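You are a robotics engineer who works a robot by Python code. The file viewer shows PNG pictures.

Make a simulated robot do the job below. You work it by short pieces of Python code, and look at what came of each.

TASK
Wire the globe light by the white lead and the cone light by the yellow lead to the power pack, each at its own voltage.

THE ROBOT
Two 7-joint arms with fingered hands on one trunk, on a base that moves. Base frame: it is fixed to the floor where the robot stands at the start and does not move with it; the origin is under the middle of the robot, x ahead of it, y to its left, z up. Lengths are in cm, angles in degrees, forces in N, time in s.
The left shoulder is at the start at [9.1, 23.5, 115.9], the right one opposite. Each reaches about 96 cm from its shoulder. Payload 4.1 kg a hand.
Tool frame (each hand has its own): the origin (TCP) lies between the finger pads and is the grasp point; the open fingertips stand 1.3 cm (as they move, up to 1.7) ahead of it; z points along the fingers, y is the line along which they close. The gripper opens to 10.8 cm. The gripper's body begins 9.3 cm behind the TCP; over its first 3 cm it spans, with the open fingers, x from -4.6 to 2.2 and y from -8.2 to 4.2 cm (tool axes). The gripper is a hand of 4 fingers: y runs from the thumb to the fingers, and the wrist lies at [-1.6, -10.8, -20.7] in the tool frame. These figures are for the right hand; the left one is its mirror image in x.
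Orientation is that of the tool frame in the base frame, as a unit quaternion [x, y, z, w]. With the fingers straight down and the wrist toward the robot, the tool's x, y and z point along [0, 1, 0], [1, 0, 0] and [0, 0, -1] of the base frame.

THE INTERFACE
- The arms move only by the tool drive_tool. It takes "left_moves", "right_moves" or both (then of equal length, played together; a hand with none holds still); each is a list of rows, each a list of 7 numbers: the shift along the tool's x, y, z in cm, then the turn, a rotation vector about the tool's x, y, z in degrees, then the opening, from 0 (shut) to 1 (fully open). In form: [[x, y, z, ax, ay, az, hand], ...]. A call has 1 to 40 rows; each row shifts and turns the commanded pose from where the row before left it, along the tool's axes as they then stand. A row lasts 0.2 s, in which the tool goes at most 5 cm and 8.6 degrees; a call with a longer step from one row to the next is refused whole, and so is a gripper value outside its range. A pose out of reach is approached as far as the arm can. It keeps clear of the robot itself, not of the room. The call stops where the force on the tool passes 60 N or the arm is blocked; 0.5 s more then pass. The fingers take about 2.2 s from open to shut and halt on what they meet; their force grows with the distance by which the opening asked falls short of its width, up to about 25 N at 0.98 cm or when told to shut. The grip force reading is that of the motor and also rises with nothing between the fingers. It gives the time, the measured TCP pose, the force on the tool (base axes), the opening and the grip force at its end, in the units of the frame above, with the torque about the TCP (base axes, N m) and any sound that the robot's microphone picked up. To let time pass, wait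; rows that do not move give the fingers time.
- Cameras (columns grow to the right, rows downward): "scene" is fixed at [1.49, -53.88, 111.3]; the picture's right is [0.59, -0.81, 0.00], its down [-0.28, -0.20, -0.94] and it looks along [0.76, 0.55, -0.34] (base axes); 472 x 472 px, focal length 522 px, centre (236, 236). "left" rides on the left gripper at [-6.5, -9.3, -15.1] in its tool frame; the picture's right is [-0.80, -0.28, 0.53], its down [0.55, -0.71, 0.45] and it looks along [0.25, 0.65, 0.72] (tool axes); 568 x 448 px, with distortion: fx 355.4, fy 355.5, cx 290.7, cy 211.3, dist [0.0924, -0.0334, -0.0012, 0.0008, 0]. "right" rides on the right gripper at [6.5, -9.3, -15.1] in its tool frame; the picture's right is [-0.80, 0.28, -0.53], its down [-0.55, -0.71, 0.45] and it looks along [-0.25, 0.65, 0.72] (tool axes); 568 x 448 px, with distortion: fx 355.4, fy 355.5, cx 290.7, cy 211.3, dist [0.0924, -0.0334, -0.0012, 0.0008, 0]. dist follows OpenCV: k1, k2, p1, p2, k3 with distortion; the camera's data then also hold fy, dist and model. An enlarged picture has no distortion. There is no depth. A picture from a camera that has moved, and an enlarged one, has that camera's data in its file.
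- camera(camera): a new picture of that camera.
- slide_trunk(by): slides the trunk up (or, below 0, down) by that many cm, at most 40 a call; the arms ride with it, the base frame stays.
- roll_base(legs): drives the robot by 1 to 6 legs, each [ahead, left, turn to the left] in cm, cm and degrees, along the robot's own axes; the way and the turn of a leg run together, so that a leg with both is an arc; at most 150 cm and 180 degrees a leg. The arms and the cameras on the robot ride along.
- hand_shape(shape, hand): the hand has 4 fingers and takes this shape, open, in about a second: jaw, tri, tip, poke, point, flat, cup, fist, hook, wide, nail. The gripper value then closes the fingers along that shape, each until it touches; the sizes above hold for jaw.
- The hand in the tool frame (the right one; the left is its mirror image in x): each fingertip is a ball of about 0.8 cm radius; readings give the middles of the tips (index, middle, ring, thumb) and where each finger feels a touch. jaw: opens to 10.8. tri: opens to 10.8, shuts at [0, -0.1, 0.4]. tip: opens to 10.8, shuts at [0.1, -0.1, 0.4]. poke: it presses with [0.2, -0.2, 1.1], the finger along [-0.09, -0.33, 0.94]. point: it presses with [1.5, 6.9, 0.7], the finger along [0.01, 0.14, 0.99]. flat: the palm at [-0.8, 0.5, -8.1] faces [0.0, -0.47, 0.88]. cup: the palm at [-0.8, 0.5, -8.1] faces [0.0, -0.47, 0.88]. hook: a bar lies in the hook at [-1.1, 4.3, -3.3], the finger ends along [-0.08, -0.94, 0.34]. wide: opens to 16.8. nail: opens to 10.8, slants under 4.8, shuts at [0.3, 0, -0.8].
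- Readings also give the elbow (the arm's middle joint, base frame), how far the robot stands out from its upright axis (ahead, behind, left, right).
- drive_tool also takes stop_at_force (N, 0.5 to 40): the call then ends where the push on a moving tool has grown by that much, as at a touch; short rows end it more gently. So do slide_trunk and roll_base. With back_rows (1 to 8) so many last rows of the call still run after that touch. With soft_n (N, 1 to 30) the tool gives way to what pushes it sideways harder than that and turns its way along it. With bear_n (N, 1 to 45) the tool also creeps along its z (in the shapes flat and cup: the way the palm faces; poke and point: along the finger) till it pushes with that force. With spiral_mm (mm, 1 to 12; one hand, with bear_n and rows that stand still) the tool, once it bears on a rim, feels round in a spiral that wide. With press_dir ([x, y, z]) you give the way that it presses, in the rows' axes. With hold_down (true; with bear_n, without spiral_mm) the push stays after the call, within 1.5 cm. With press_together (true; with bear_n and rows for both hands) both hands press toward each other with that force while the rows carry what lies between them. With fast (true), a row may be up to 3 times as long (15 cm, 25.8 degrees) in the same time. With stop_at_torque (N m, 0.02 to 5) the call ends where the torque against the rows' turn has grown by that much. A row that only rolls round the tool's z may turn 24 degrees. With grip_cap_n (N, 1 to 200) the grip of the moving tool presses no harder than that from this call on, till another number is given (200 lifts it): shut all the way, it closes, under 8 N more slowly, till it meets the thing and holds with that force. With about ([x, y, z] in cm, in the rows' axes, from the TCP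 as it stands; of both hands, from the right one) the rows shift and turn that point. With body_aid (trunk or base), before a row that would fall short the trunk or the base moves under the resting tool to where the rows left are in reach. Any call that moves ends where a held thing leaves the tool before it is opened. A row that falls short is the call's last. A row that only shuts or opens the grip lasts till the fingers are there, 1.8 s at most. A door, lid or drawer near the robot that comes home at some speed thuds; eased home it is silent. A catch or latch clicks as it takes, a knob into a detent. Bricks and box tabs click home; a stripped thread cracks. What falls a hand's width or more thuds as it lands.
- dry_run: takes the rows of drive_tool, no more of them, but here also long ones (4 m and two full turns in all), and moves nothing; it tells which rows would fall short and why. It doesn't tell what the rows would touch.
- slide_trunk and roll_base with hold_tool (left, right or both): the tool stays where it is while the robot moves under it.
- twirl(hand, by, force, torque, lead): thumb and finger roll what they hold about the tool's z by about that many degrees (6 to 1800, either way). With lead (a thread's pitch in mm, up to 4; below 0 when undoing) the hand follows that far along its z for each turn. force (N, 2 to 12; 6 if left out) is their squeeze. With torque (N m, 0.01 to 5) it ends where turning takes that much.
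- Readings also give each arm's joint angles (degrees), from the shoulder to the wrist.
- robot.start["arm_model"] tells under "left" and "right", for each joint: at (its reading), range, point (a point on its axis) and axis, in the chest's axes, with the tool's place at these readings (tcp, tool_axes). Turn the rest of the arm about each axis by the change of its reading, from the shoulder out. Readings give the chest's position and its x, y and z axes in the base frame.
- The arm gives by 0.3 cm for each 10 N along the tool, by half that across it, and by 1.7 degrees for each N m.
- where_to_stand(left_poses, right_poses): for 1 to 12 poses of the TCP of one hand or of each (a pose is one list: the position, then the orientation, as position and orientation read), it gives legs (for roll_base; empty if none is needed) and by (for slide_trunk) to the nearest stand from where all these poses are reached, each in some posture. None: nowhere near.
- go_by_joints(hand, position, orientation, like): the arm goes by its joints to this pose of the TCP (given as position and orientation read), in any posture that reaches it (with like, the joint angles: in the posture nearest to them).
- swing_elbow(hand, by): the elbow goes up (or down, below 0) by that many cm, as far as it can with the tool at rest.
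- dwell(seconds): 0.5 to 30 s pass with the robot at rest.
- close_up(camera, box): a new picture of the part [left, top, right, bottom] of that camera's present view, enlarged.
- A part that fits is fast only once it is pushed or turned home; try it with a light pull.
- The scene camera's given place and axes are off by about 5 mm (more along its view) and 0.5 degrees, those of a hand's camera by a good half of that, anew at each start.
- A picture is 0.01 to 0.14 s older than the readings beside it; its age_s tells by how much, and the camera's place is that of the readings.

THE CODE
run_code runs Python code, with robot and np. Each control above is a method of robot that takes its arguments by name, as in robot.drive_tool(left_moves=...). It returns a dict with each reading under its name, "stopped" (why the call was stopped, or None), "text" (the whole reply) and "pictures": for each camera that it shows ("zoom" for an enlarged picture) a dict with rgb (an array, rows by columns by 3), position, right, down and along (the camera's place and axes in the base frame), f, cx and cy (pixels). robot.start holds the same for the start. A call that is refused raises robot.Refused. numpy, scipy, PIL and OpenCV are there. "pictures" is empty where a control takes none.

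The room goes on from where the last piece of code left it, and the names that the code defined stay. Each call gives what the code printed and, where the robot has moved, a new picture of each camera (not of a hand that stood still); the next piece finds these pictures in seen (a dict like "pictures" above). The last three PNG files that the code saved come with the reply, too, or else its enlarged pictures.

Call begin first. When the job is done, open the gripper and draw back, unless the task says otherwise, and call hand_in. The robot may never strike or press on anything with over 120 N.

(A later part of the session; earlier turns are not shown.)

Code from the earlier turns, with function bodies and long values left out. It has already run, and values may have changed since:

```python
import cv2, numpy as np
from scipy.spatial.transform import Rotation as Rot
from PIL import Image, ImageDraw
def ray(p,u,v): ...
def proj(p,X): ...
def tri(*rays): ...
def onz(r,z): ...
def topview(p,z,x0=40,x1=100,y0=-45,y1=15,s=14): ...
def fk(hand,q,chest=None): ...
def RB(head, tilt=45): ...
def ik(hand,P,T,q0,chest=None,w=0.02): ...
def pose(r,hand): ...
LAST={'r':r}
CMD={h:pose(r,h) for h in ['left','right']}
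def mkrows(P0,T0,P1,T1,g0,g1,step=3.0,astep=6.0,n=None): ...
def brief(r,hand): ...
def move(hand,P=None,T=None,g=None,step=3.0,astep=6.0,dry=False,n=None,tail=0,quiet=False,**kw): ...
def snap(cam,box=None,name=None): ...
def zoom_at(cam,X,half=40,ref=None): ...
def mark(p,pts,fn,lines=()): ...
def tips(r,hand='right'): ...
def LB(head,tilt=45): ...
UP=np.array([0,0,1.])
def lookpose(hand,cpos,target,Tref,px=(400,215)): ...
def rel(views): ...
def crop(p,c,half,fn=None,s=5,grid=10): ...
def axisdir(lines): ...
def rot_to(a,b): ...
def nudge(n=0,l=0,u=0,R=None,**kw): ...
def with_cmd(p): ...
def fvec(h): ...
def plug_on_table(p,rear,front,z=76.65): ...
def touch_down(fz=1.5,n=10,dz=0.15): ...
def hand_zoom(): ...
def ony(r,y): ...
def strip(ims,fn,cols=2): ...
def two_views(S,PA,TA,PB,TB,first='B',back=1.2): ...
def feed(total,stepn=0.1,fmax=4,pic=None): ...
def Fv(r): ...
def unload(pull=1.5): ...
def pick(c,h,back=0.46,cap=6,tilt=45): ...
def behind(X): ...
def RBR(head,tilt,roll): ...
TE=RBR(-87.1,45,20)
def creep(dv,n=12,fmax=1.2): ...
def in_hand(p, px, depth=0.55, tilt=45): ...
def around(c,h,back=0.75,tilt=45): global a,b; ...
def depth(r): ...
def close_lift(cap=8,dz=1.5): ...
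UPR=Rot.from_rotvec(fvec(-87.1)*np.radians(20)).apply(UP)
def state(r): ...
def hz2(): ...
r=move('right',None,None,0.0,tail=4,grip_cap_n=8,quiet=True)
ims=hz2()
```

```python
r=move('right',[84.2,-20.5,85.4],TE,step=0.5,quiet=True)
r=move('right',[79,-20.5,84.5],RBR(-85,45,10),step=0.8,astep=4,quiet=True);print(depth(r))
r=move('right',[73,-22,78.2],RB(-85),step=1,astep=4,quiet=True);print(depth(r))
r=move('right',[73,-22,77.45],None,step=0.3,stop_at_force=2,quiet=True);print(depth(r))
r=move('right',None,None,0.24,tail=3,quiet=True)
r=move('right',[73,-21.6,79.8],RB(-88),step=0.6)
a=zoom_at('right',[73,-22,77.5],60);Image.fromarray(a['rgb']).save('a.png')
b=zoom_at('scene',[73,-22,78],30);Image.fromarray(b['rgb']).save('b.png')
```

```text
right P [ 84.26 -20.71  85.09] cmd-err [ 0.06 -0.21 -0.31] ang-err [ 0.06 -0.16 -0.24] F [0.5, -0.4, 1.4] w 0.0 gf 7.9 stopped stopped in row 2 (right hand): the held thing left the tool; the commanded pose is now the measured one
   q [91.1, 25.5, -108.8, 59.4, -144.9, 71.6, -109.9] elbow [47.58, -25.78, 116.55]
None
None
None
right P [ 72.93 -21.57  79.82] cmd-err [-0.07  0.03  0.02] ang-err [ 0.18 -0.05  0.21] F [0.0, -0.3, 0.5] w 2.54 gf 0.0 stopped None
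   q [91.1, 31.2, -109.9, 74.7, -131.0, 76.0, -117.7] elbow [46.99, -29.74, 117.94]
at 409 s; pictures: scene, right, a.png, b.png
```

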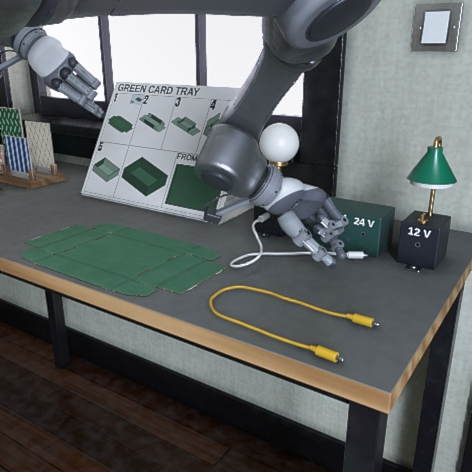

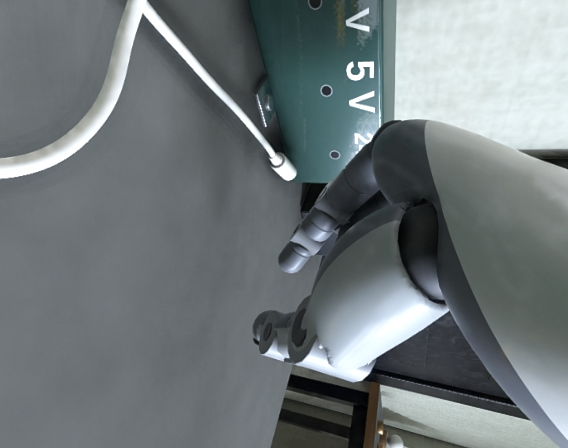

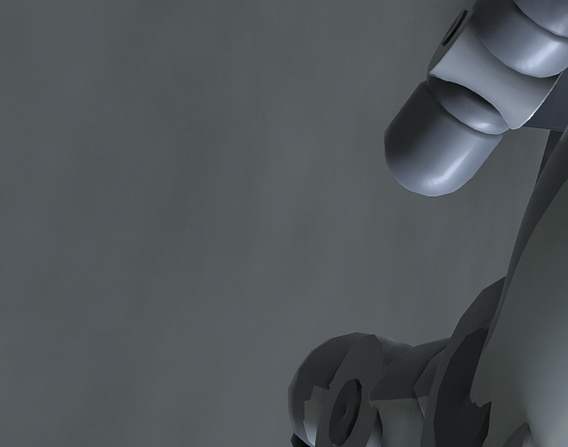

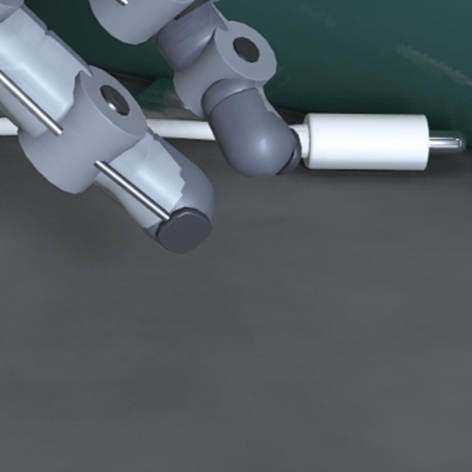

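```python
_move=move
class Stop(Exception): pass
def move(*a,ok=False,**k):
    r=_move(*a,**k)
    if r is not None and r['stopped'] and not ok: raise Stop(r['stopped'])
    return r
r=move('right',[74,-21,86],RB(-60),0.28,step=1.5,quiet=True)
r=move('right',[79,-21,84.5],RB(-35),0.28,step=1.5)
p=snap('right');topview(with_cmd(p),76.65,x0=60,x1=88,y0=-32,y1=2,s=22).save('t1.png')
a=zoom_at('right',[80.7,-20.5,76.6],50);Image.fromarray(a['rgb']).save('a.png')
```

```text
right P [ 79.25 -20.84  84.63] cmd-err [0.25 0.16 0.13] ang-err [0.08 0.12 0.24] F [0.0, -0.3, 0.2] w 2.86 gf 0.1 stopped None
   q [96.9, 47.3, -115.8, 86.0, -150.7, 28.6, -137.4] elbow [43.49, -38.4, 124.02]
at 413 s; pictures: scene, right, t1.png, a.png
```

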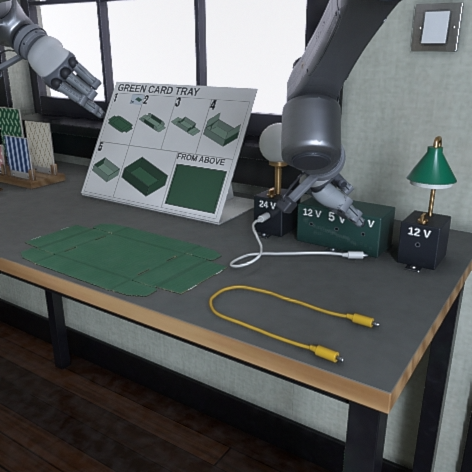

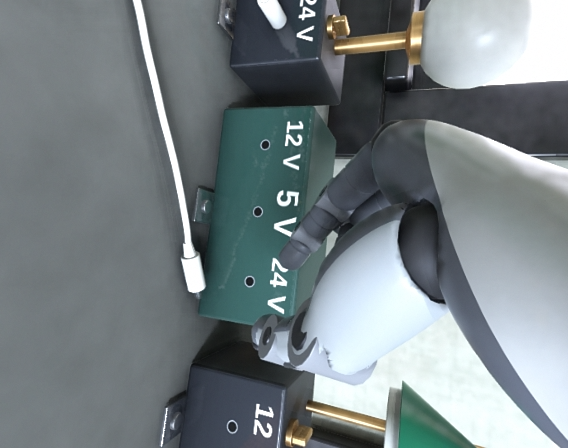

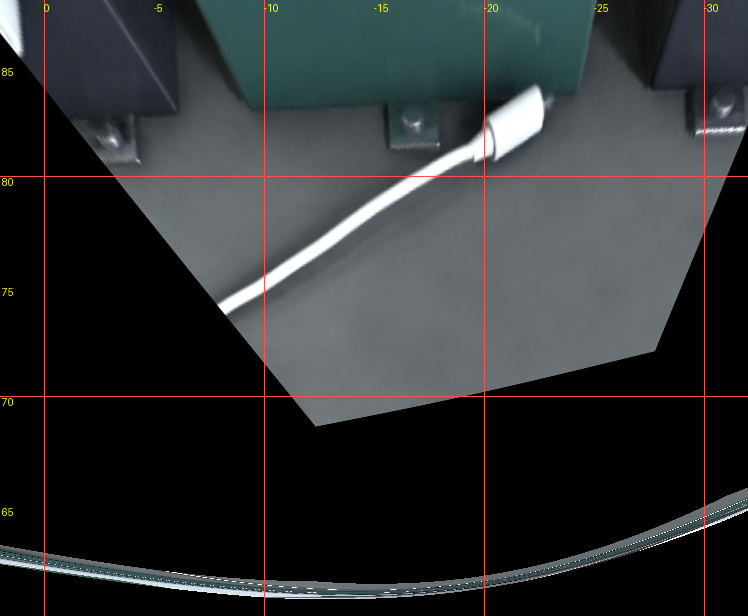

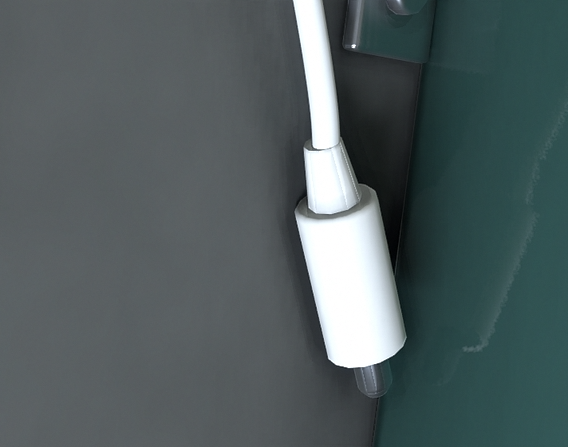

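```python
hh=-55;cp=np.array([78.6,-14.0,76.25])
P=cp-0.4*fvec(hh);P[2]=80
r=move('right',[77,-16,84],RB(hh),0.22,step=1.5,quiet=True)
r=move('right',P,RB(hh),0.22,step=0.8,stop_at_force=3,quiet=True);P[2]=77.7
r=move('right',P,RB(hh),0.22,step=0.5,stop_at_force=2.5,quiet=True)
a=snap('right',[200,220,352,340]);Image.fromarray(a['rgb']).save('a.png')
b=zoom_at('scene',cp+[0,0,1],35);Image.fromarray(b['rgb']).save('b.png')
```

```text
at 418 s; pictures: scene, right, a.png, b.png
```

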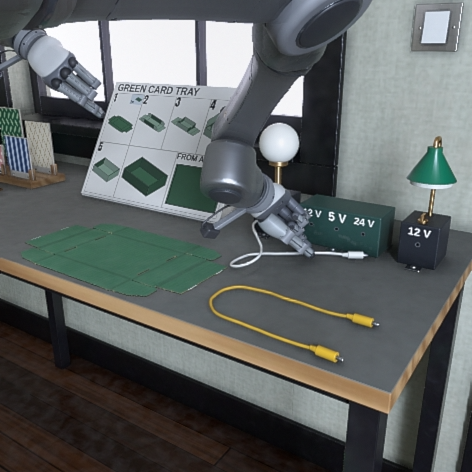

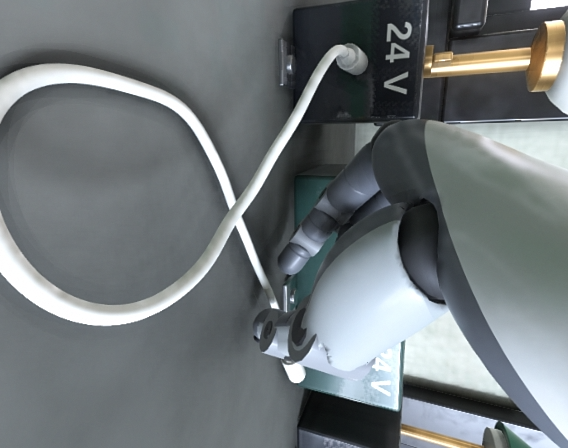

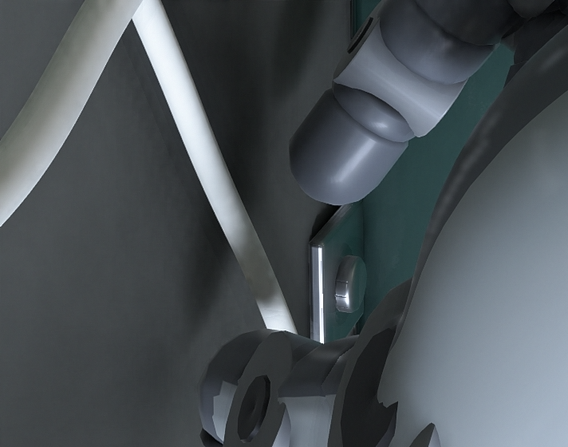

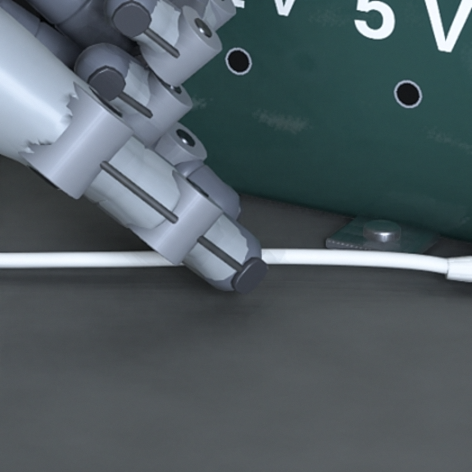

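```python
r=touch_down(fz=1.0,n=5)
r=move('right',CMD['right'][0]+[0,0,0.12],None,quiet=True)
r=move('right',None,None,0.0,tail=4,grip_cap_n=4,ok=True);print(r.get('right_touch'))
r=move('right',CMD['right'][0]+[-7,-1.5,0.2],RB(-72),step=0.5,astep=2,stop_at_force=3,ok=True);print(r.get('right_touch'))
```

```text
[ 78.37 -13.67  77.55] [0.07, -0.39, 0.16] None
[ 78.37 -13.67  77.4 ] [0.09, 0.51, 0.19] None
[ 78.37 -13.67  77.25] [-0.37, -0.09, -0.22] None
[ 78.37 -13.67  77.1 ] [-0.02, 0.19, 1.4] [[0.28, 2.08, 1.23], None, None, None]
right P [ 78.38 -13.41  77.33] cmd-err [0.01 0.26 0.11] ang-err [-0.16  0.28 -0.04] F [-0.33, 0.1, 2.94] w 0.0 gf 4.0 stopped None
   q [90.7, 28.6, -112.0, 73.6, -144.1, 51.7, -128.1] elbow [47.45, -27.96, 116.83]
[None, None, None, [0.4, -1.42, 1.41]]
right P [ 74.88 -14.25  77.28] cmd-err [ 3.51  0.92 -0.14] ang-err [0.06 0.15 7.32] F [-0.3, -0.4, 0.1] w 0.0 gf 3.1 stopped stopped in row 10 (right hand): the force on the tool changed by as much as was asked; the commanded pose now lies on the row's line, as far along as the tool got
   q [90.1, 28.5, -109.7, 78.0, -142.1, 63.9, -123.1] elbow [47.29, -27.96, 116.43]
[None, None, None, [0.43, -1.38, 1.45]]
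at 427 s; pictures: scene, right
```

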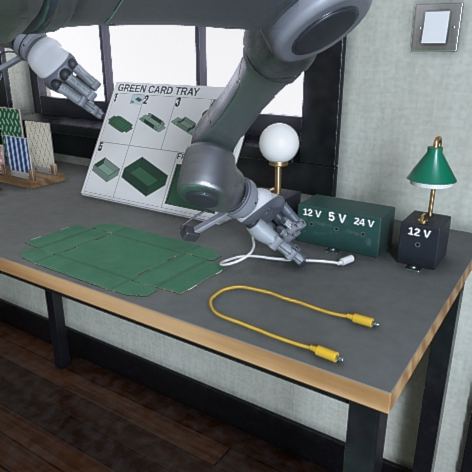

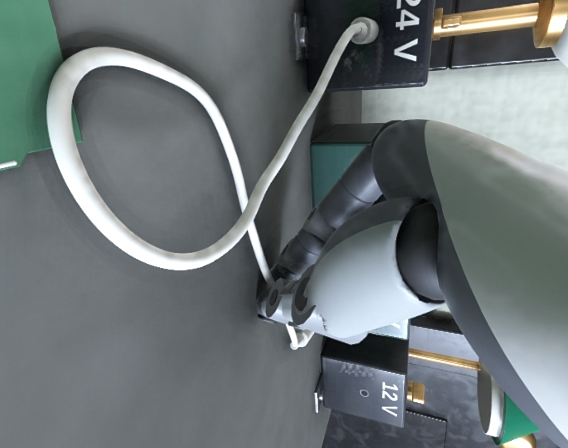

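```python
CMD['right']=(CMD['right'][0],RB(-64.7))
r=move('right',CMD['right'][0]+[-2.5,-0.5,0.05],RB(-70),step=0.5,astep=2,quiet=True,ok=True)
r=move('right',None,None,0.24,tail=3,quiet=True)
r=move('right',CMD['right'][0]+[0,0,3],None,step=0.8,quiet=True)
r=move('right',[76,-20,83],RB(-45),step=1.5,astep=5)
p=snap('right');topview(with_cmd(p),76.65,x0=60,x1=88,y0=-32,y1=2,s=22).save('t1.png')
b=zoom_at('scene',[76,-21,78],35);Image.fromarray(b['rgb']).save('b.png')
```

```text
right P [ 75.87 -20.14  82.8 ] cmd-err [-0.13 -0.14 -0.2 ] ang-err [-0.08  0.07 -0.24] F [-0.3, 0.4, 0.2] w 2.54 gf 0.0 stopped None
   q [95.7, 44.8, -114.0, 91.6, -150.7, 44.8, -129.8] elbow [44.26, -37.08, 123.06]
at 434 s; pictures: scene, right, t1.png, b.png
```

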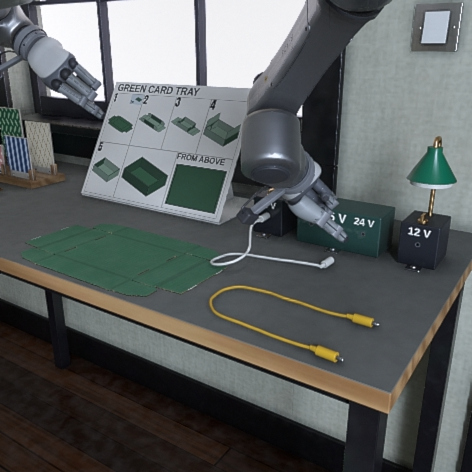

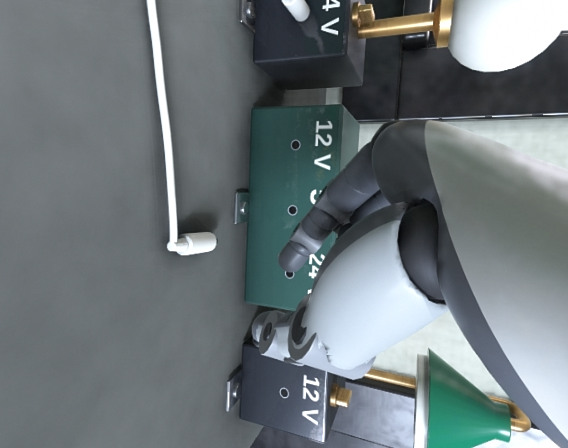

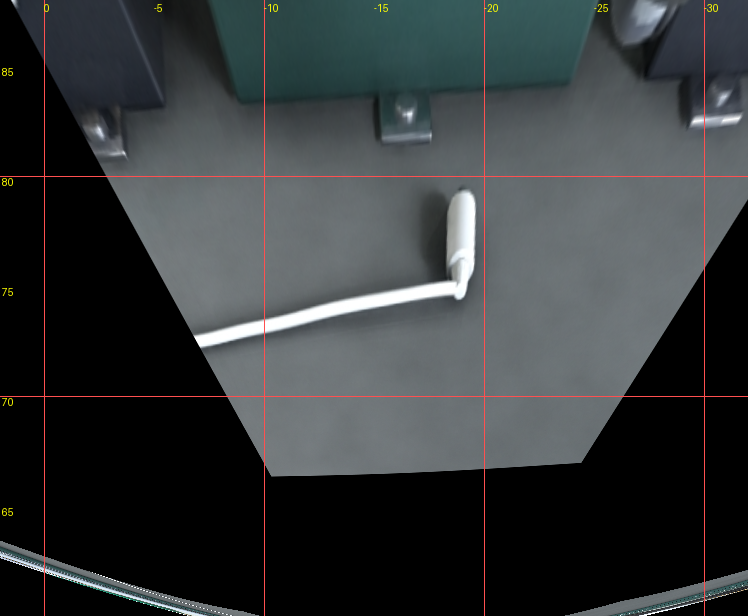

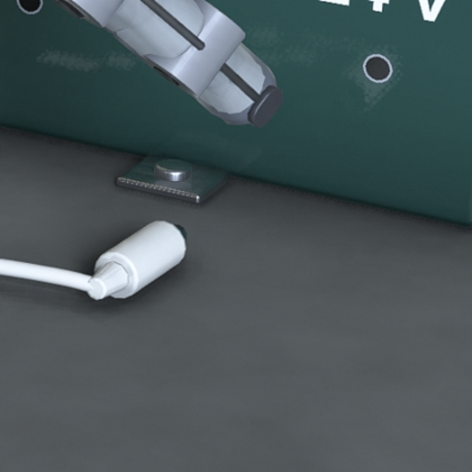

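```python
r=move('right',[77,-19,80],RB(-2),0.24,step=1.5,astep=5,stop_at_force=4)
a=zoom_at('right',[77.5,-19,77.5],60);crop(a,(230,220),130,'a.png',3,20)
```

```text
right P [ 76.75 -19.09  79.91] cmd-err [-0.25 -0.09 -0.09] ang-err [-0.16  0.08 -0.3 ] F [0.3, -0.5, -0.4] w 2.54 gf 0.0 stopped None
   q [87.6, 52.0, -110.8, 82.1, -164.9, -3.1, -151.3] elbow [42.16, -42.66, 119.5]
at 438 s; pictures: scene, right, a.png
```

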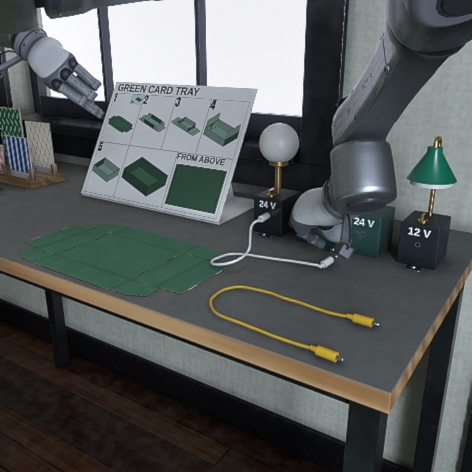

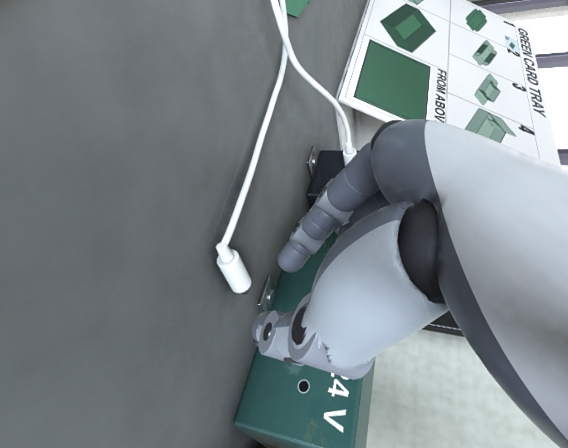

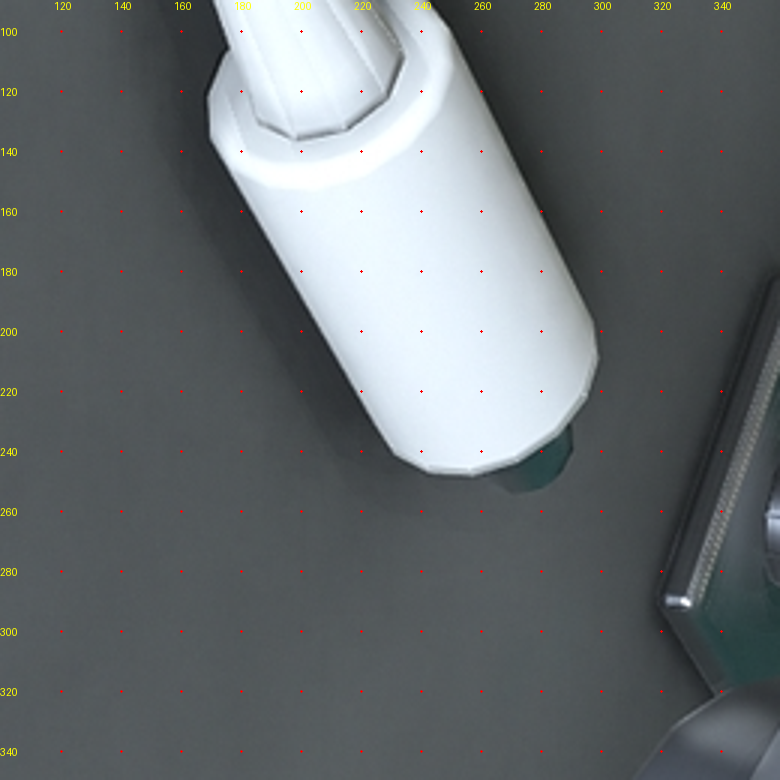

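```python
c,h=plug_on_table(a,(209,117),(263,217))
r=around(c,h,back=0.6)
```

```text
rear [ 76.08 -18.5   76.65] front [ 78.75 -18.52  76.65] len 2.667191986627287 heading -0.4369041393030798
[ 76.81 -18.51  77.35] [-0.08, 0.11, 0.27] None
[ 76.81 -18.51  77.2 ] [-0.02, -0.22, 0.1] [[0.29, 2.23, 1.37], None, None, None]
[ 76.81 -18.51  77.05] [-0.69, 0.39, 3.29] [[0.31, 2.21, 1.37], None, None, None]
at 443 s; pictures: scene, right, b.png, a.png
```

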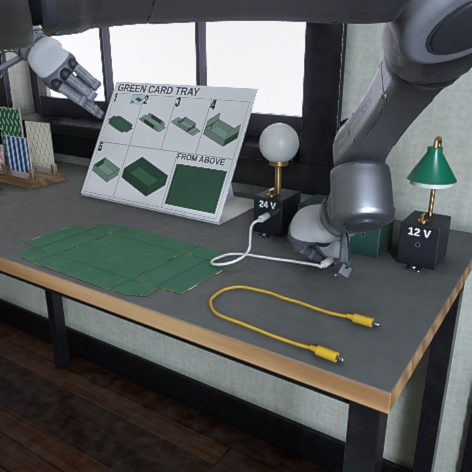

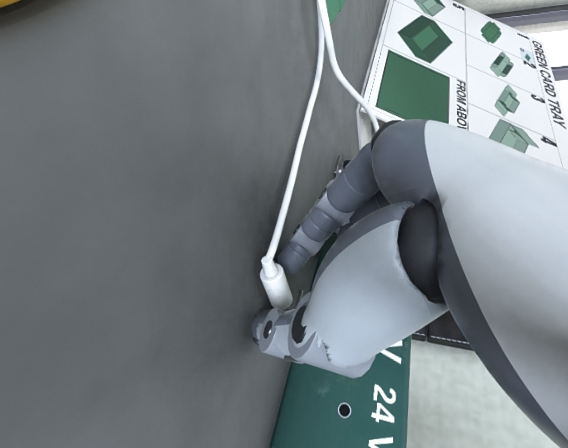

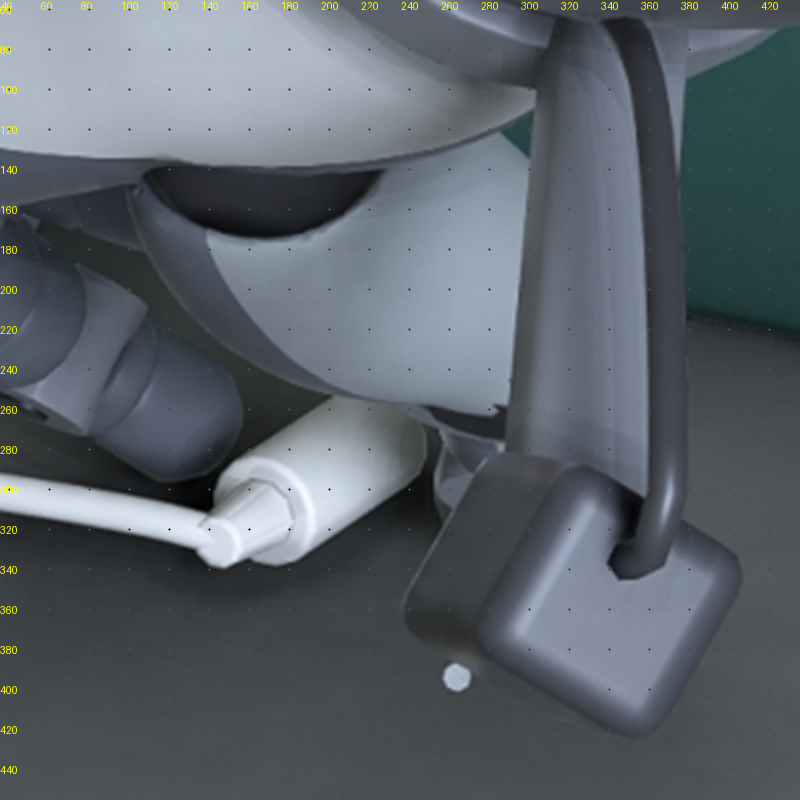

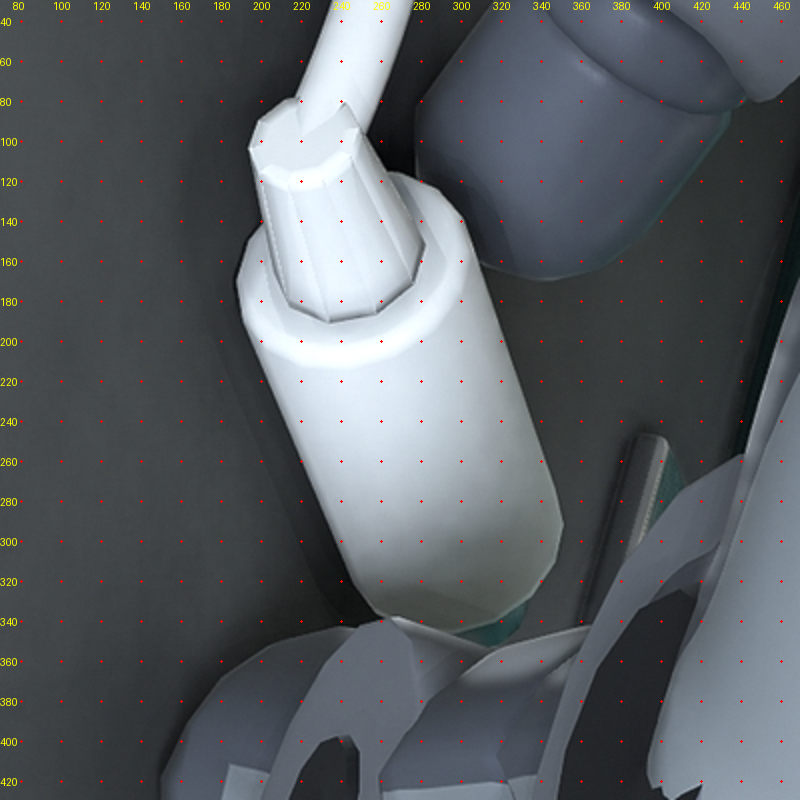

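```python
print('rear',in_hand(a,(246,164)),'front',in_hand(a,(299,302)))
r=move('right',CMD['right'][0]+[0,0,0.05],None,None,tail=1,quiet=True)
r=close_lift(cap=5,dz=1.3)
ims=[crop(hand_zoom(),(250,200),120,None,2,20)]
r=move('right',[70,-21,78.6],RB(-50),step=1.2,astep=4,quiet=True);state(r)
r=move('right',[62.1,-22.5,78.3],RB(-95),step=1.2,astep=4,quiet=True);state(r)
ims.append(crop(hand_zoom(),(250,200),120,None,2,20))
PL2,TL2=lookpose('left',np.array([64,33,90.]),[61.9,-22.5,77.5],LB(-45))
r=move('left',PL2,TL2,quiet=True)
X0=[61.9,-22.5,77.5]
zl=zoom_at('left',X0,38);crop(zl,(340,220),90,'b.png',4,10)
b=zoom_at('scene',X0,30);ims.append(crop(b,(236,256),120,None,2,20));strip(ims,'a.png')
```

```text
rear [-1.02 -0.13 -0.55] front [ 1.59 -0.13 -0.55]
right P [ 76.71 -18.64  78.36] cmd-err [-0.1  -0.13 -0.04] ang-err [ 0.01  0.08 -0.18] F [0.01, 0.08, 0.15] w 0.48 gf 2.8 stopped None
   q [85.7, 51.1, -110.0, 80.2, -164.3, -5.1, -153.8] elbow [42.66, -42.57, 117.83]
[[0.16, 1.1, 0.49], [-0.86, -0.39, -5.82], [-2.75, -0.59, -6.74], [0.03, -1.2, 0.3]] [[0.16, 0.61, 0.58], None, None, [0.19, -0.6, 0.52]] 0.51
[ 70.  -21.   78.6] F [0.2 0.3 0. ] w 0.5 gf 2.6 depth 0.53 [[0.14, 0.59, 0.66], None, None, [0.21, -0.55, 0.5]]
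[ 62.1 -22.5  78.3] F [-0.3 -0.1  0.7] w 0.5 gf 3.4 depth 0.55 [[0.26, 0.57, 0.58], None, None, [0.19, -0.53, 0.53]]
at 455 s; pictures: scene, right, left, b.png, a.png
```

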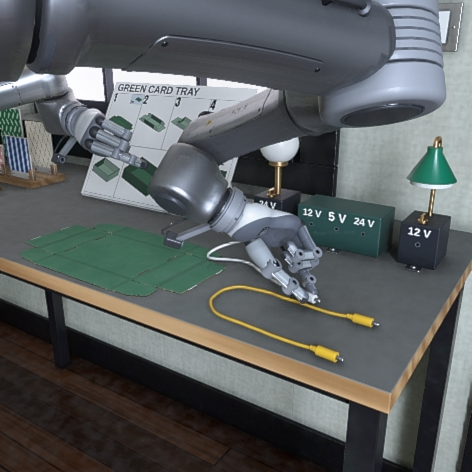

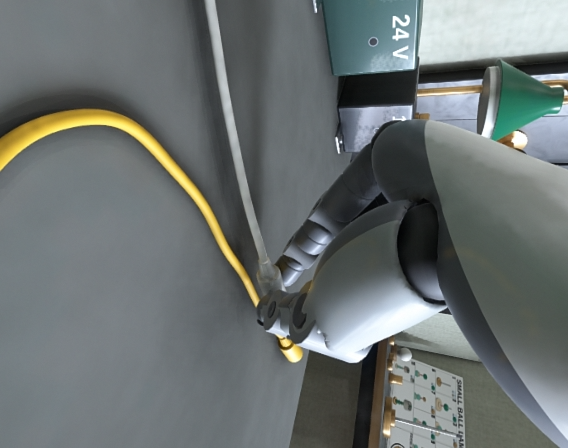

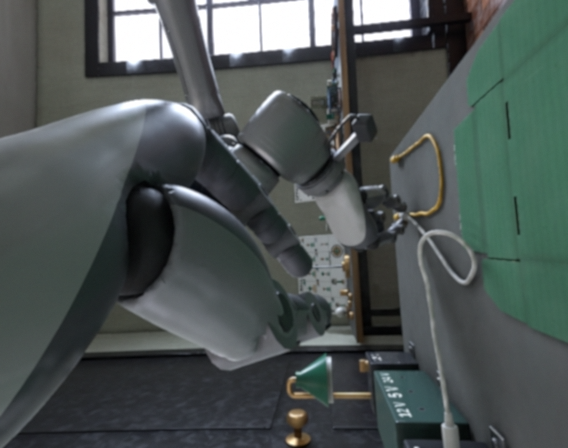

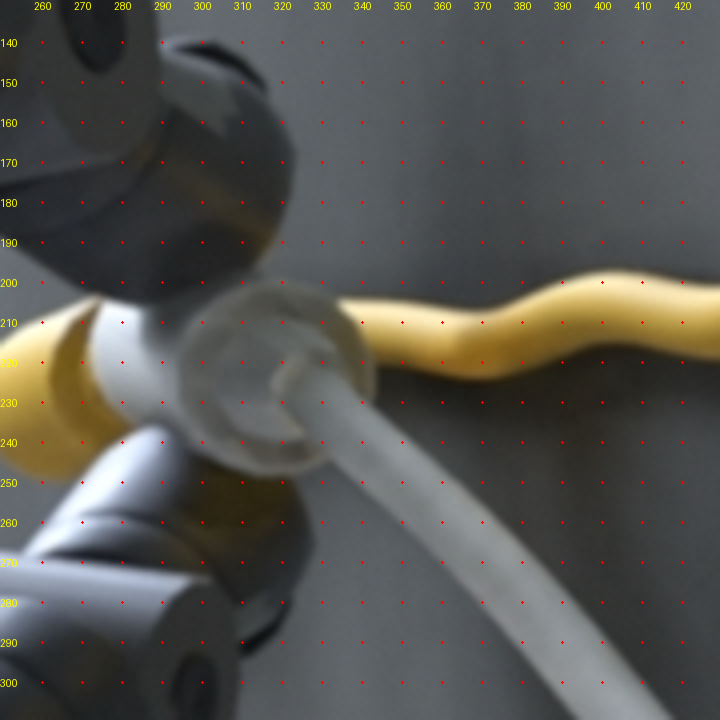

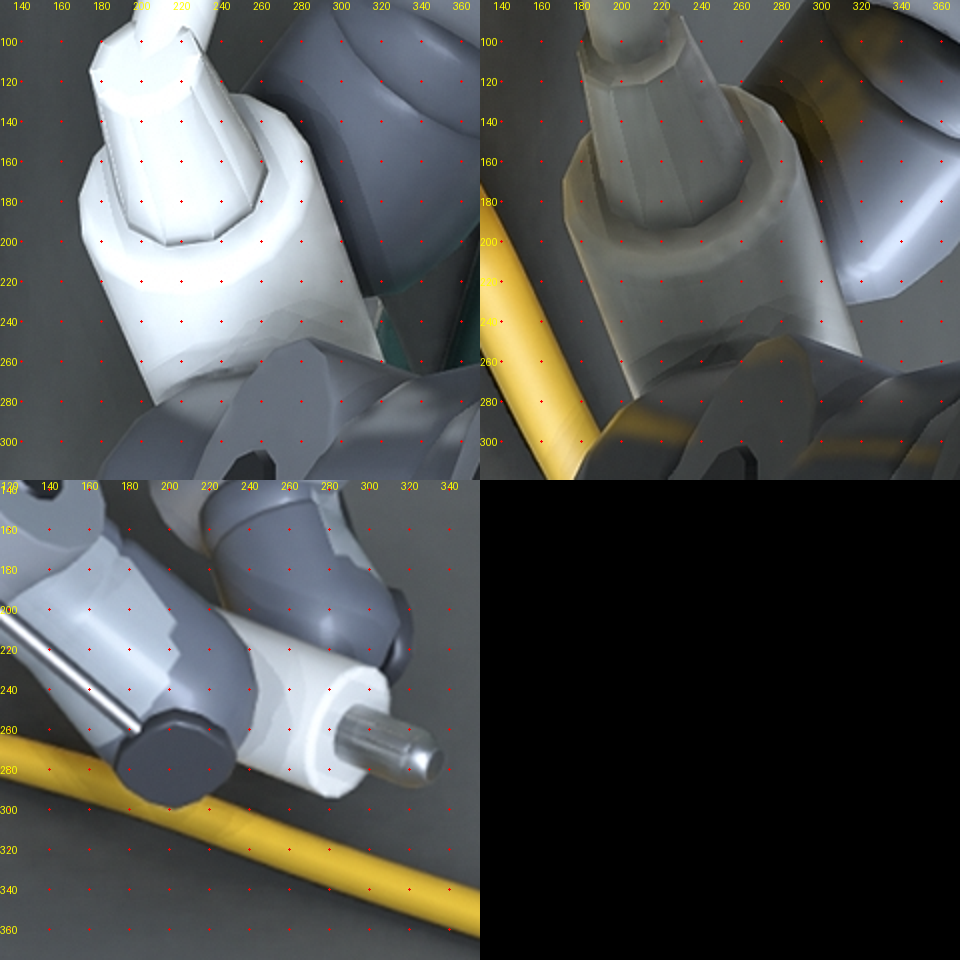

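```python
r=move('right',[62.0,-22.5,77.9],None,step=0.4,quiet=True)
r=move('right',None,None,0.0,tail=1,grip_cap_n=2,quiet=True)
ims=[behind(X0)]
for z in [77.7,77.55,77.4]:
    r=move('right',[62.0,-22.5,z],None,tail=4,quiet=True);F=state(r)
    ims.append(behind(X0))
    if F[2]>8: break
strip(ims,'a.png')
```

```text
[ 62.  -22.5  77.7] F [0.19 0.26 0.56] w 0.37 gf 1.6 depth 0.58 [[0.25, 0.57, 0.57], None, None, [0.18, -0.6, 0.63]]
[ 62.   -22.5   77.55] F [0.08 0.54 0.39] w 0.37 gf 1.8 depth 0.58 [[0.22, 0.47, 0.61], None, None, [0.21, -0.62, 0.61]]
[ 62.  -22.5  77.4] F [-0.36  0.01  0.37] w 0.38 gf 1.9 depth 0.61 [[0.2, 0.52, 0.69], None, None, [0.2, -0.71, 0.63]]
at 460 s; pictures: scene, right, a.png
```

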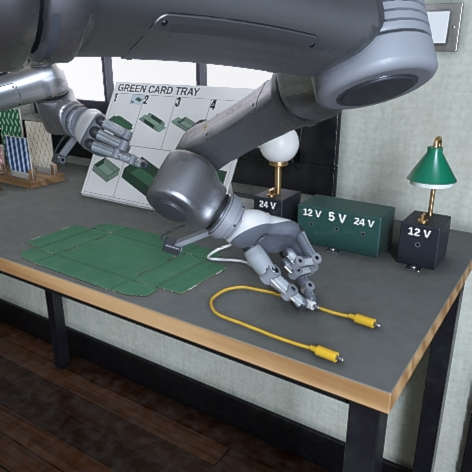

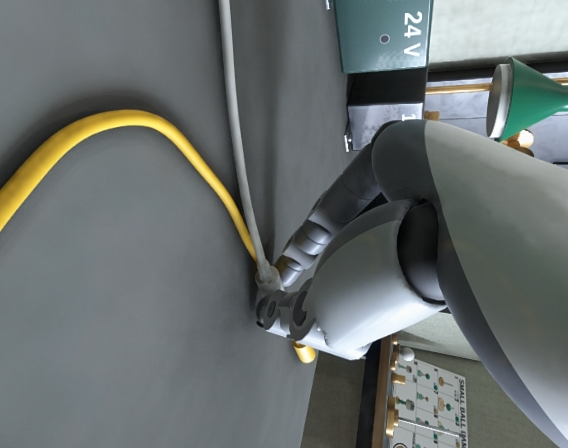

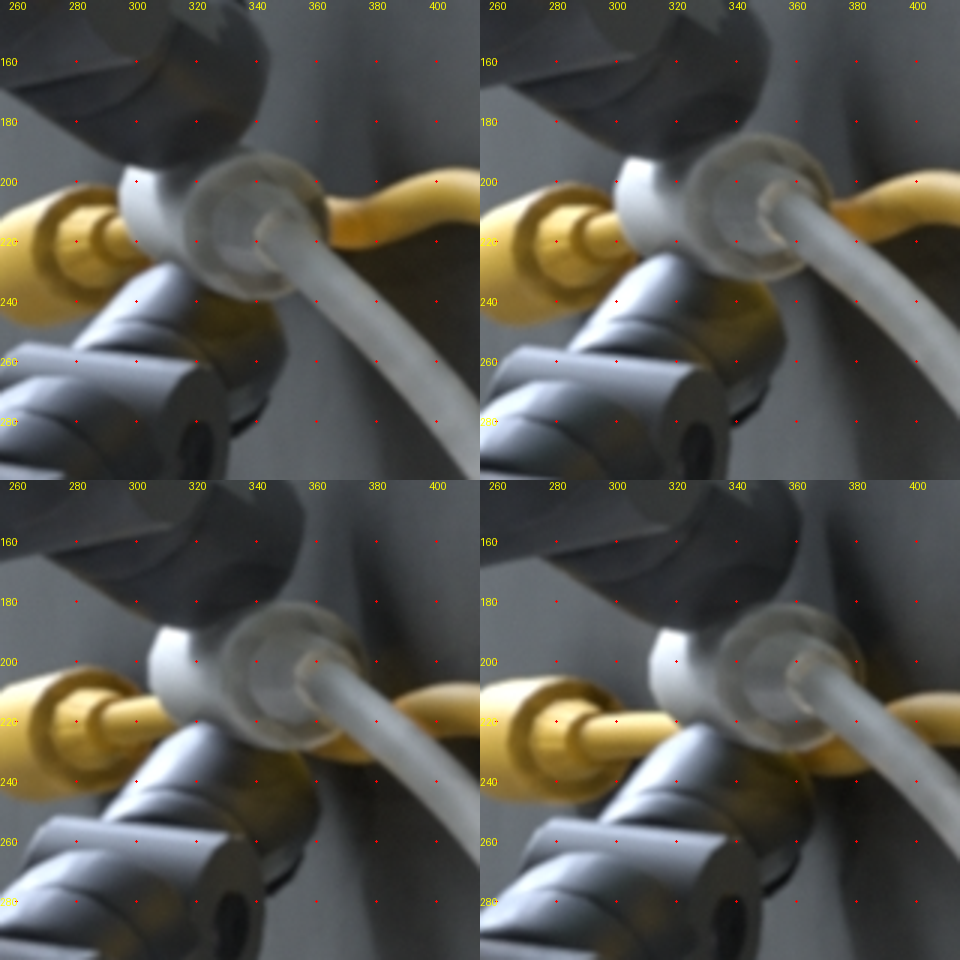

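```python
r=move('right',None,None,0.0,tail=1,grip_cap_n=5,quiet=True)
r=move('right',[62.0,-22.5,78.1],None,step=0.4,quiet=True);state(r)
r=move('right',[64.5,-22.8,78.1],None,step=0.8,quiet=True);state(r)
r=move('right',[65.5,-23,77.7],RB(-92),step=0.8,quiet=True);state(r)
r=move('right',[73.5,-23.5,77.7],RB(-55),step=1.0,astep=4,quiet=True);state(r)
r=move('right',[73.5,-23.5,77.35],None,step=0.2,quiet=True);state(r)
r=move('right',None,None,0.24,tail=3,quiet=True)
r=move('right',[73.3,-23.2,80],None,step=0.6)
a=zoom_at('right',[73.5,-23.5,77.5],60);Image.fromarray(a['rgb']).save('a.png')
q=np.array(r['right_joint angles'])
for n,P,h,t in [('pick',[73.5,-23.5,77],-55,61),('mid',[77,-22,80],-25,61),('p24',[82.5,-21,80],3,61),('p12',[82,-11.3,80],3,61),('cone',[83,-30.5,80],3,61)]:
    q,e=ik('right',np.array(P),RB(h,t),q);print(n,q,round(e,2),'elbow',fk('right',q)[2][3])
```

```text
[ 62.  -22.5  78.1] F [-0.3  0.4  0.4] w 0.32 gf 2.8 depth 0.53 [[0.17, 0.47, 0.58], None, None, [0.2, -0.72, 0.56]]
[ 64.5 -22.8  78.1] F [ 0.3  0.  -0.4] w 0.32 gf 2.9 depth 0.59 [[0.28, 0.49, 0.55], None, None, [0.23, -0.65, 0.6]]
[ 65.5 -23.   77.7] F [0.2 0.1 0.1] w 0.32 gf 2.7 depth 0.57 [[0.19, 0.44, 0.63], None, None, [0.15, -0.63, 0.63]]
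[ 73.5 -23.5  77.7] F [ 0.6 -0.4 -0.7] w 0.32 gf 3.1 depth 0.57 [[0.18, 0.48, 0.58], None, None, [0.26, -0.71, 0.58]]
[ 73.5  -23.5   77.35] F [-0.2  0.9  0.4] w 0.32 gf 3.5 depth 0.59 [[0.14, 0.53, 0.68], None, None, [0.26, -0.72, 0.59]]
right P [ 73.03 -23.37  79.98] cmd-err [-0.27 -0.17 -0.02] ang-err [ 0.13  0.08 -0.29] F [0.1, 0.0, -0.2] w 2.93 gf 0.1 stopped None
   q [87.9, 47.3, -106.5, 94.7, -152.5, 57.4, -128.9] elbow [43.78, -39.85, 118.39]
pick [  91.89   31.12 -125.29   89.24 -160.1    68.12 -113.75] 0.0 elbow [ 46.95 -29.86 117.83]
mid [  65.13   54.49  -77.84   90.58 -164.     32.39 -172.  ] 2.35 elbow [ 38.53 -47.23 109.17]
p24 [  75.83   49.68  -96.75   65.49 -164.    -14.5  -172.  ] 1.4 elbow [ 41.92 -43.14 112.81]
p12 [  77.01   42.97  -94.46   69.42 -164.     -3.41 -172.  ] 1.15 elbow [ 43.95 -39.09 112.01]
cone [  74.02   53.29  -98.67   56.13 -164.    -27.83 -172.  ] 1.41 elbow [ 40.42 -45.42 112.61]
at 470 s; pictures: scene, right, a.png
```

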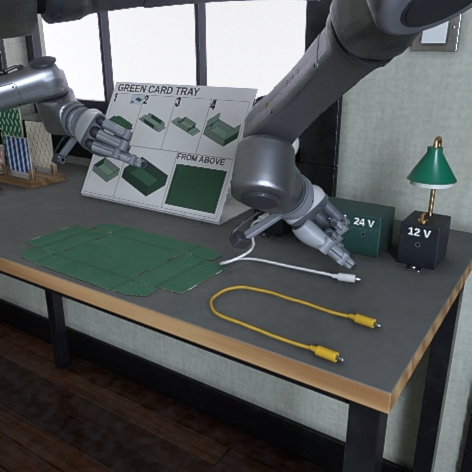

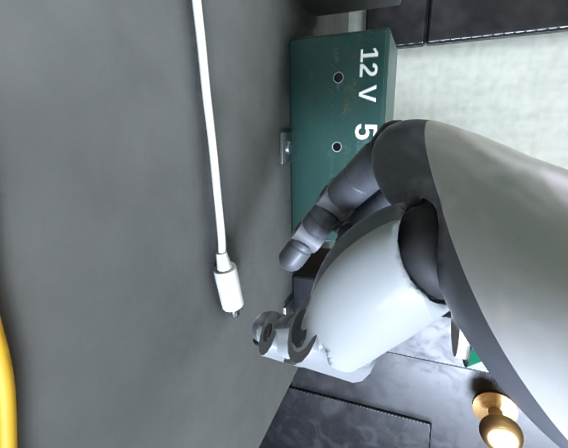

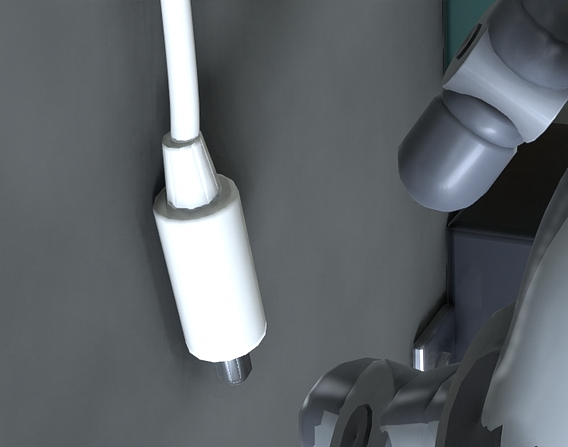

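```python
vW=a
c,h=plug_on_table(a,(195,198),(227,341))
q0=np.array(r['right_joint angles']);qf=q0.copy();qf[4]+=180;qf[5]*=-1;qf[6]+=180
q=qf
for n,P,hd,t in [('pick',[73.5,-23.5,77],-78,61),('mid',[77,-22,80],-25,61),('p24',[82.5,-21,80],3,61),('p12',[82,-11.3,80],3,61),('cone',[83,-30.5,80],3,61),('Y1',[61,-31,77],-90,61),('Y2',[51,-31,77],-90,61)]:
    q,e=ik('right',np.array(P),RB(hd,t),q);print(n,q,round(e,2),'elbow',fk('right',q)[2][3])
r=move('left',[62,28,100],LB(-30),quiet=True)
r=move('right',[70,-20,90],RB(-30,42),step=2.5,quiet=True)
r=move('right',[70,-16,96],RB(3,42),step=2.5)
```

```text
rear [ 72.82 -22.62  76.65] front [ 73.64 -25.17  76.65] len 2.6840499228150065 heading -72.25796309344601
pick [ 33.58   9.74 -35.43  71.54 -38.65 -78.17  10.73] 0.0 elbow [ 31.17 -26.23  83.91]
mid [ 31.56  38.13 -46.2   93.23  -2.75 -36.17 -13.31] 0.0 elbow [ 29.09 -43.76  89.28]
p24 [ 46.67  46.72 -54.56  82.66  79.47 -16.19 -86.68] 0.0 elbow [ 34.94 -46.25  98.41]
p12 [ 46.37  37.29 -56.12  82.81  47.49 -17.57 -58.88] 0.0 elbow [ 36.42 -41.1   94.96]
cone [  35.65   36.55  -16.52   74.05   84.01  -44.8  -115.58] 0.0 elbow [ 31.91 -43.36  91.54]
Y1 [ 16.14   4.86 -22.13  90.95 -53.7  -83.35   1.18] 0.0 elbow [ 20.69 -25.29  78.24]
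Y2 [  2.29   3.29 -24.95 106.71 -59.93 -84.38  -2.93] 0.0 elbow [ 11.36 -24.76  76.07]
right P [ 69.72 -16.17  96.18] cmd-err [-0.28 -0.17  0.18] ang-err [ 0.06  0.02 -0.28] F [0.9, 0.0, -0.6] w 2.93 gf 0.0 stopped None
   q [118.5, 56.1, -133.0, 98.4, -143.6, -10.0, -155.3] elbow [37.28, -40.67, 136.47]
at 474 s; pictures: scene, right, left
```

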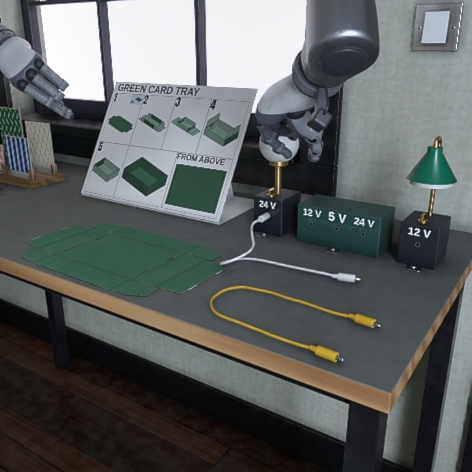

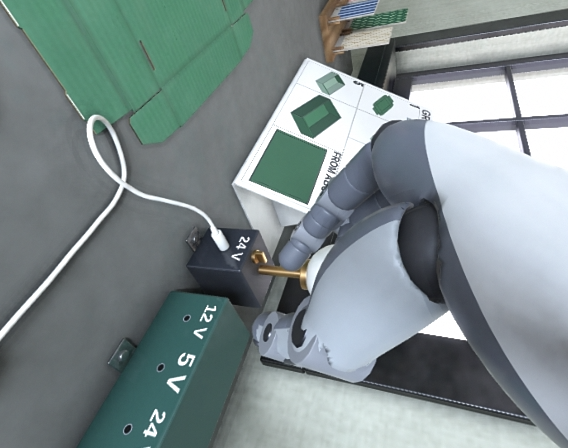

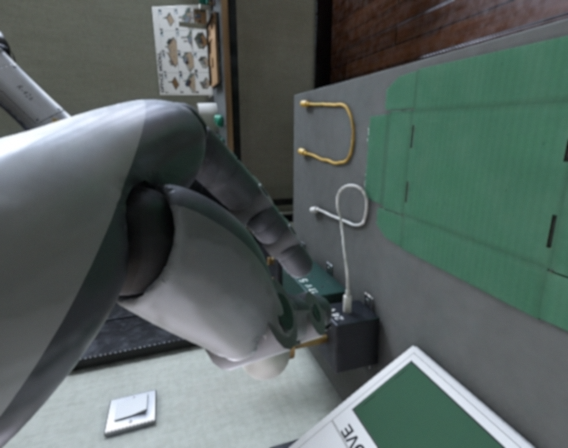

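```python
for roll in [-20,-10,10,20]:
    q=np.array([91.89,31.12,-125.29,89.24,-160.1,68.12,-113.75]);print('roll',roll)
    for n,P,hd,t in [('mid',[77,-22,80],-25,60),('p24',[82.5,-21,80],3,60),('p12',[82,-11.3,80],3,60),('cone',[83,-30.5,80],3,60)]:
        q,e=ik('right',np.array(P),RBR(hd,t,roll),q);print('  ',n,q,round(e,2),'elbow',fk('right',q)[2][3])
q=np.array([91.89,31.12,-125.29,89.24,-160.1,68.12,-113.75])
for n,P,hd,t in [('W',[73,-24,77],-72,60),('Y1',[61,-31,77],-90,60),('Y2',[51,-31,77],-90,60)]:
    q,e=ik('right',np.array(P),RB(hd,t),q);print('  ',n,q,round(e,2),'elbow',fk('right',q)[2][3])
```

```text
roll -20
   mid [  94.25   41.3  -120.45   87.98 -158.4    37.38 -152.65] 0.0 elbow [ 45.2  -35.5  121.39]
   p24 [  88.58   44.59 -115.48   71.6  -164.      0.06 -172.  ] 0.28 elbow [ 44.39 -38.39 118.6 ]
   p12 [  91.42   35.66 -115.91   72.72 -162.5     8.52 -168.06] 0.0 elbow [ 46.37 -32.43 118.73]
   cone [  87.68   49.24 -119.15   64.69 -164.    -11.68 -172.  ] 1.38 elbow [ 42.95 -41.36 118.77]
roll -10
   mid [  71.91   52.13  -87.61   90.9  -164.     38.35 -171.42] 0.01 elbow [ 40.61 -44.99 111.67]
   p24 [  82.64   47.82 -106.51   68.91 -164.     -7.05 -172.  ] 0.78 elbow [ 43.2  -41.1  115.98]
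   p12 [  83.02   40.87 -103.12   71.98 -164.      3.45 -172.  ] 0.01 elbow [ 45.05 -36.89 114.89]
   cone [  81.27   52.07 -109.37   60.8  -164.    -19.7  -172.  ] 1.36 elbow [ 41.67 -43.77 115.96]
roll 10
   mid [  56.91   55.68  -67.17   89.63 -164.     24.92 -172.  ] 3.57 elbow [ 36.07 -49.06 105.96]
   p24 [  68.47   50.06  -86.71   61.71 -164.    -22.1  -172.  ] 0.71 elbow [ 40.55 -44.48 109.2 ]
   p12 [  70.17   43.82  -85.28   66.34 -164.    -10.89 -172.  ] 1.02 elbow [ 42.61 -40.73 108.54]
   cone [  66.74   53.03  -88.12   51.61 -164.    -35.42 -172.  ] 0.16 elbow [ 39.2  -46.34 109.05]
roll 20
   mid [ 105.27   15.66 -147.     89.39 -164.     61.05  -80.34] 11.8 elbow [ 46.63 -18.29 123.24]
   p24 [  61.39   48.8   -76.71   57.4  -164.    -29.55 -172.  ] 0.15 elbow [ 39.25 -44.93 105.44]
   p12 [  63.43   43.1   -76.12   62.49 -164.    -18.59 -172.  ] 1.0 elbow [ 41.24 -41.47 104.88]
   cone [  63.83   50.38  -86.47   43.51 -156.85  -45.47 -172.  ] 0.0 elbow [ 39.29 -45.44 106.75]
   W [  91.73   25.74 -123.91   78.59 -143.41   73.51 -115.18] 0.0 elbow [ 47.42 -26.42 116.72]
   Y1 [  92.53   30.56 -127.38   93.11 -133.44   88.82 -100.47] 0.0 elbow [ 47.   -29.47 118.08]
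   Y2 [  95.33   25.9  -134.35  108.89 -128.98   94.88  -82.5 ] 0.0 elbow [ 47.35 -26.25 118.86]
at 474 s; pictures: none, as the robot has not moved
```

```python
r=move('right',[62,-20,98],RB(3,50),step=2.5)
q0=np.array(r['right_joint angles']);qf=q0.copy();qf[4]+=180;qf[5]*=-1;qf[6]+=180
print(qf,fk('right',qf)[0],fk('right',q0)[0])
P,T=CMD['right']
r=robot.go_by_joints(hand='right',position=[float(x) for x in P],orientation=[float(x) for x in Rot.from_matrix(T).as_quat()],like=[float(x) for x in qf])
LAST['r']=r;brief(r,'right')
```

```text
right P [ 61.8  -19.99  97.99] cmd-err [-0.2   0.01 -0.01] ang-err [-0.08 -0.16 -0.38] F [-0.4, 0.1, -0.2] w 2.93 gf 0.1 stopped None
   q [113.9, 76.4, -122.5, 118.6, -147.0, 3.6, -168.3] elbow [29.76, -51.05, 133.78]
[ 113.9   76.4 -122.5  118.6   33.    -3.6   11.7] [ 68.2  -17.63 108.92] [ 61.41 -20.06  98.07]
right P [ 61.92 -19.99  97.99] cmd-err [-0.08  0.01 -0.01] ang-err [ 0.24 -0.2   0.02] F [-0.1, -0.4, 0.9] w 2.93 gf 0.1 stopped None
   q [79.8, 83.8, -99.5, 127.8, 12.5, -11.7, 14.0] elbow [26.76, -56.93, 122.63]
at 480 s; pictures: scene, right
```

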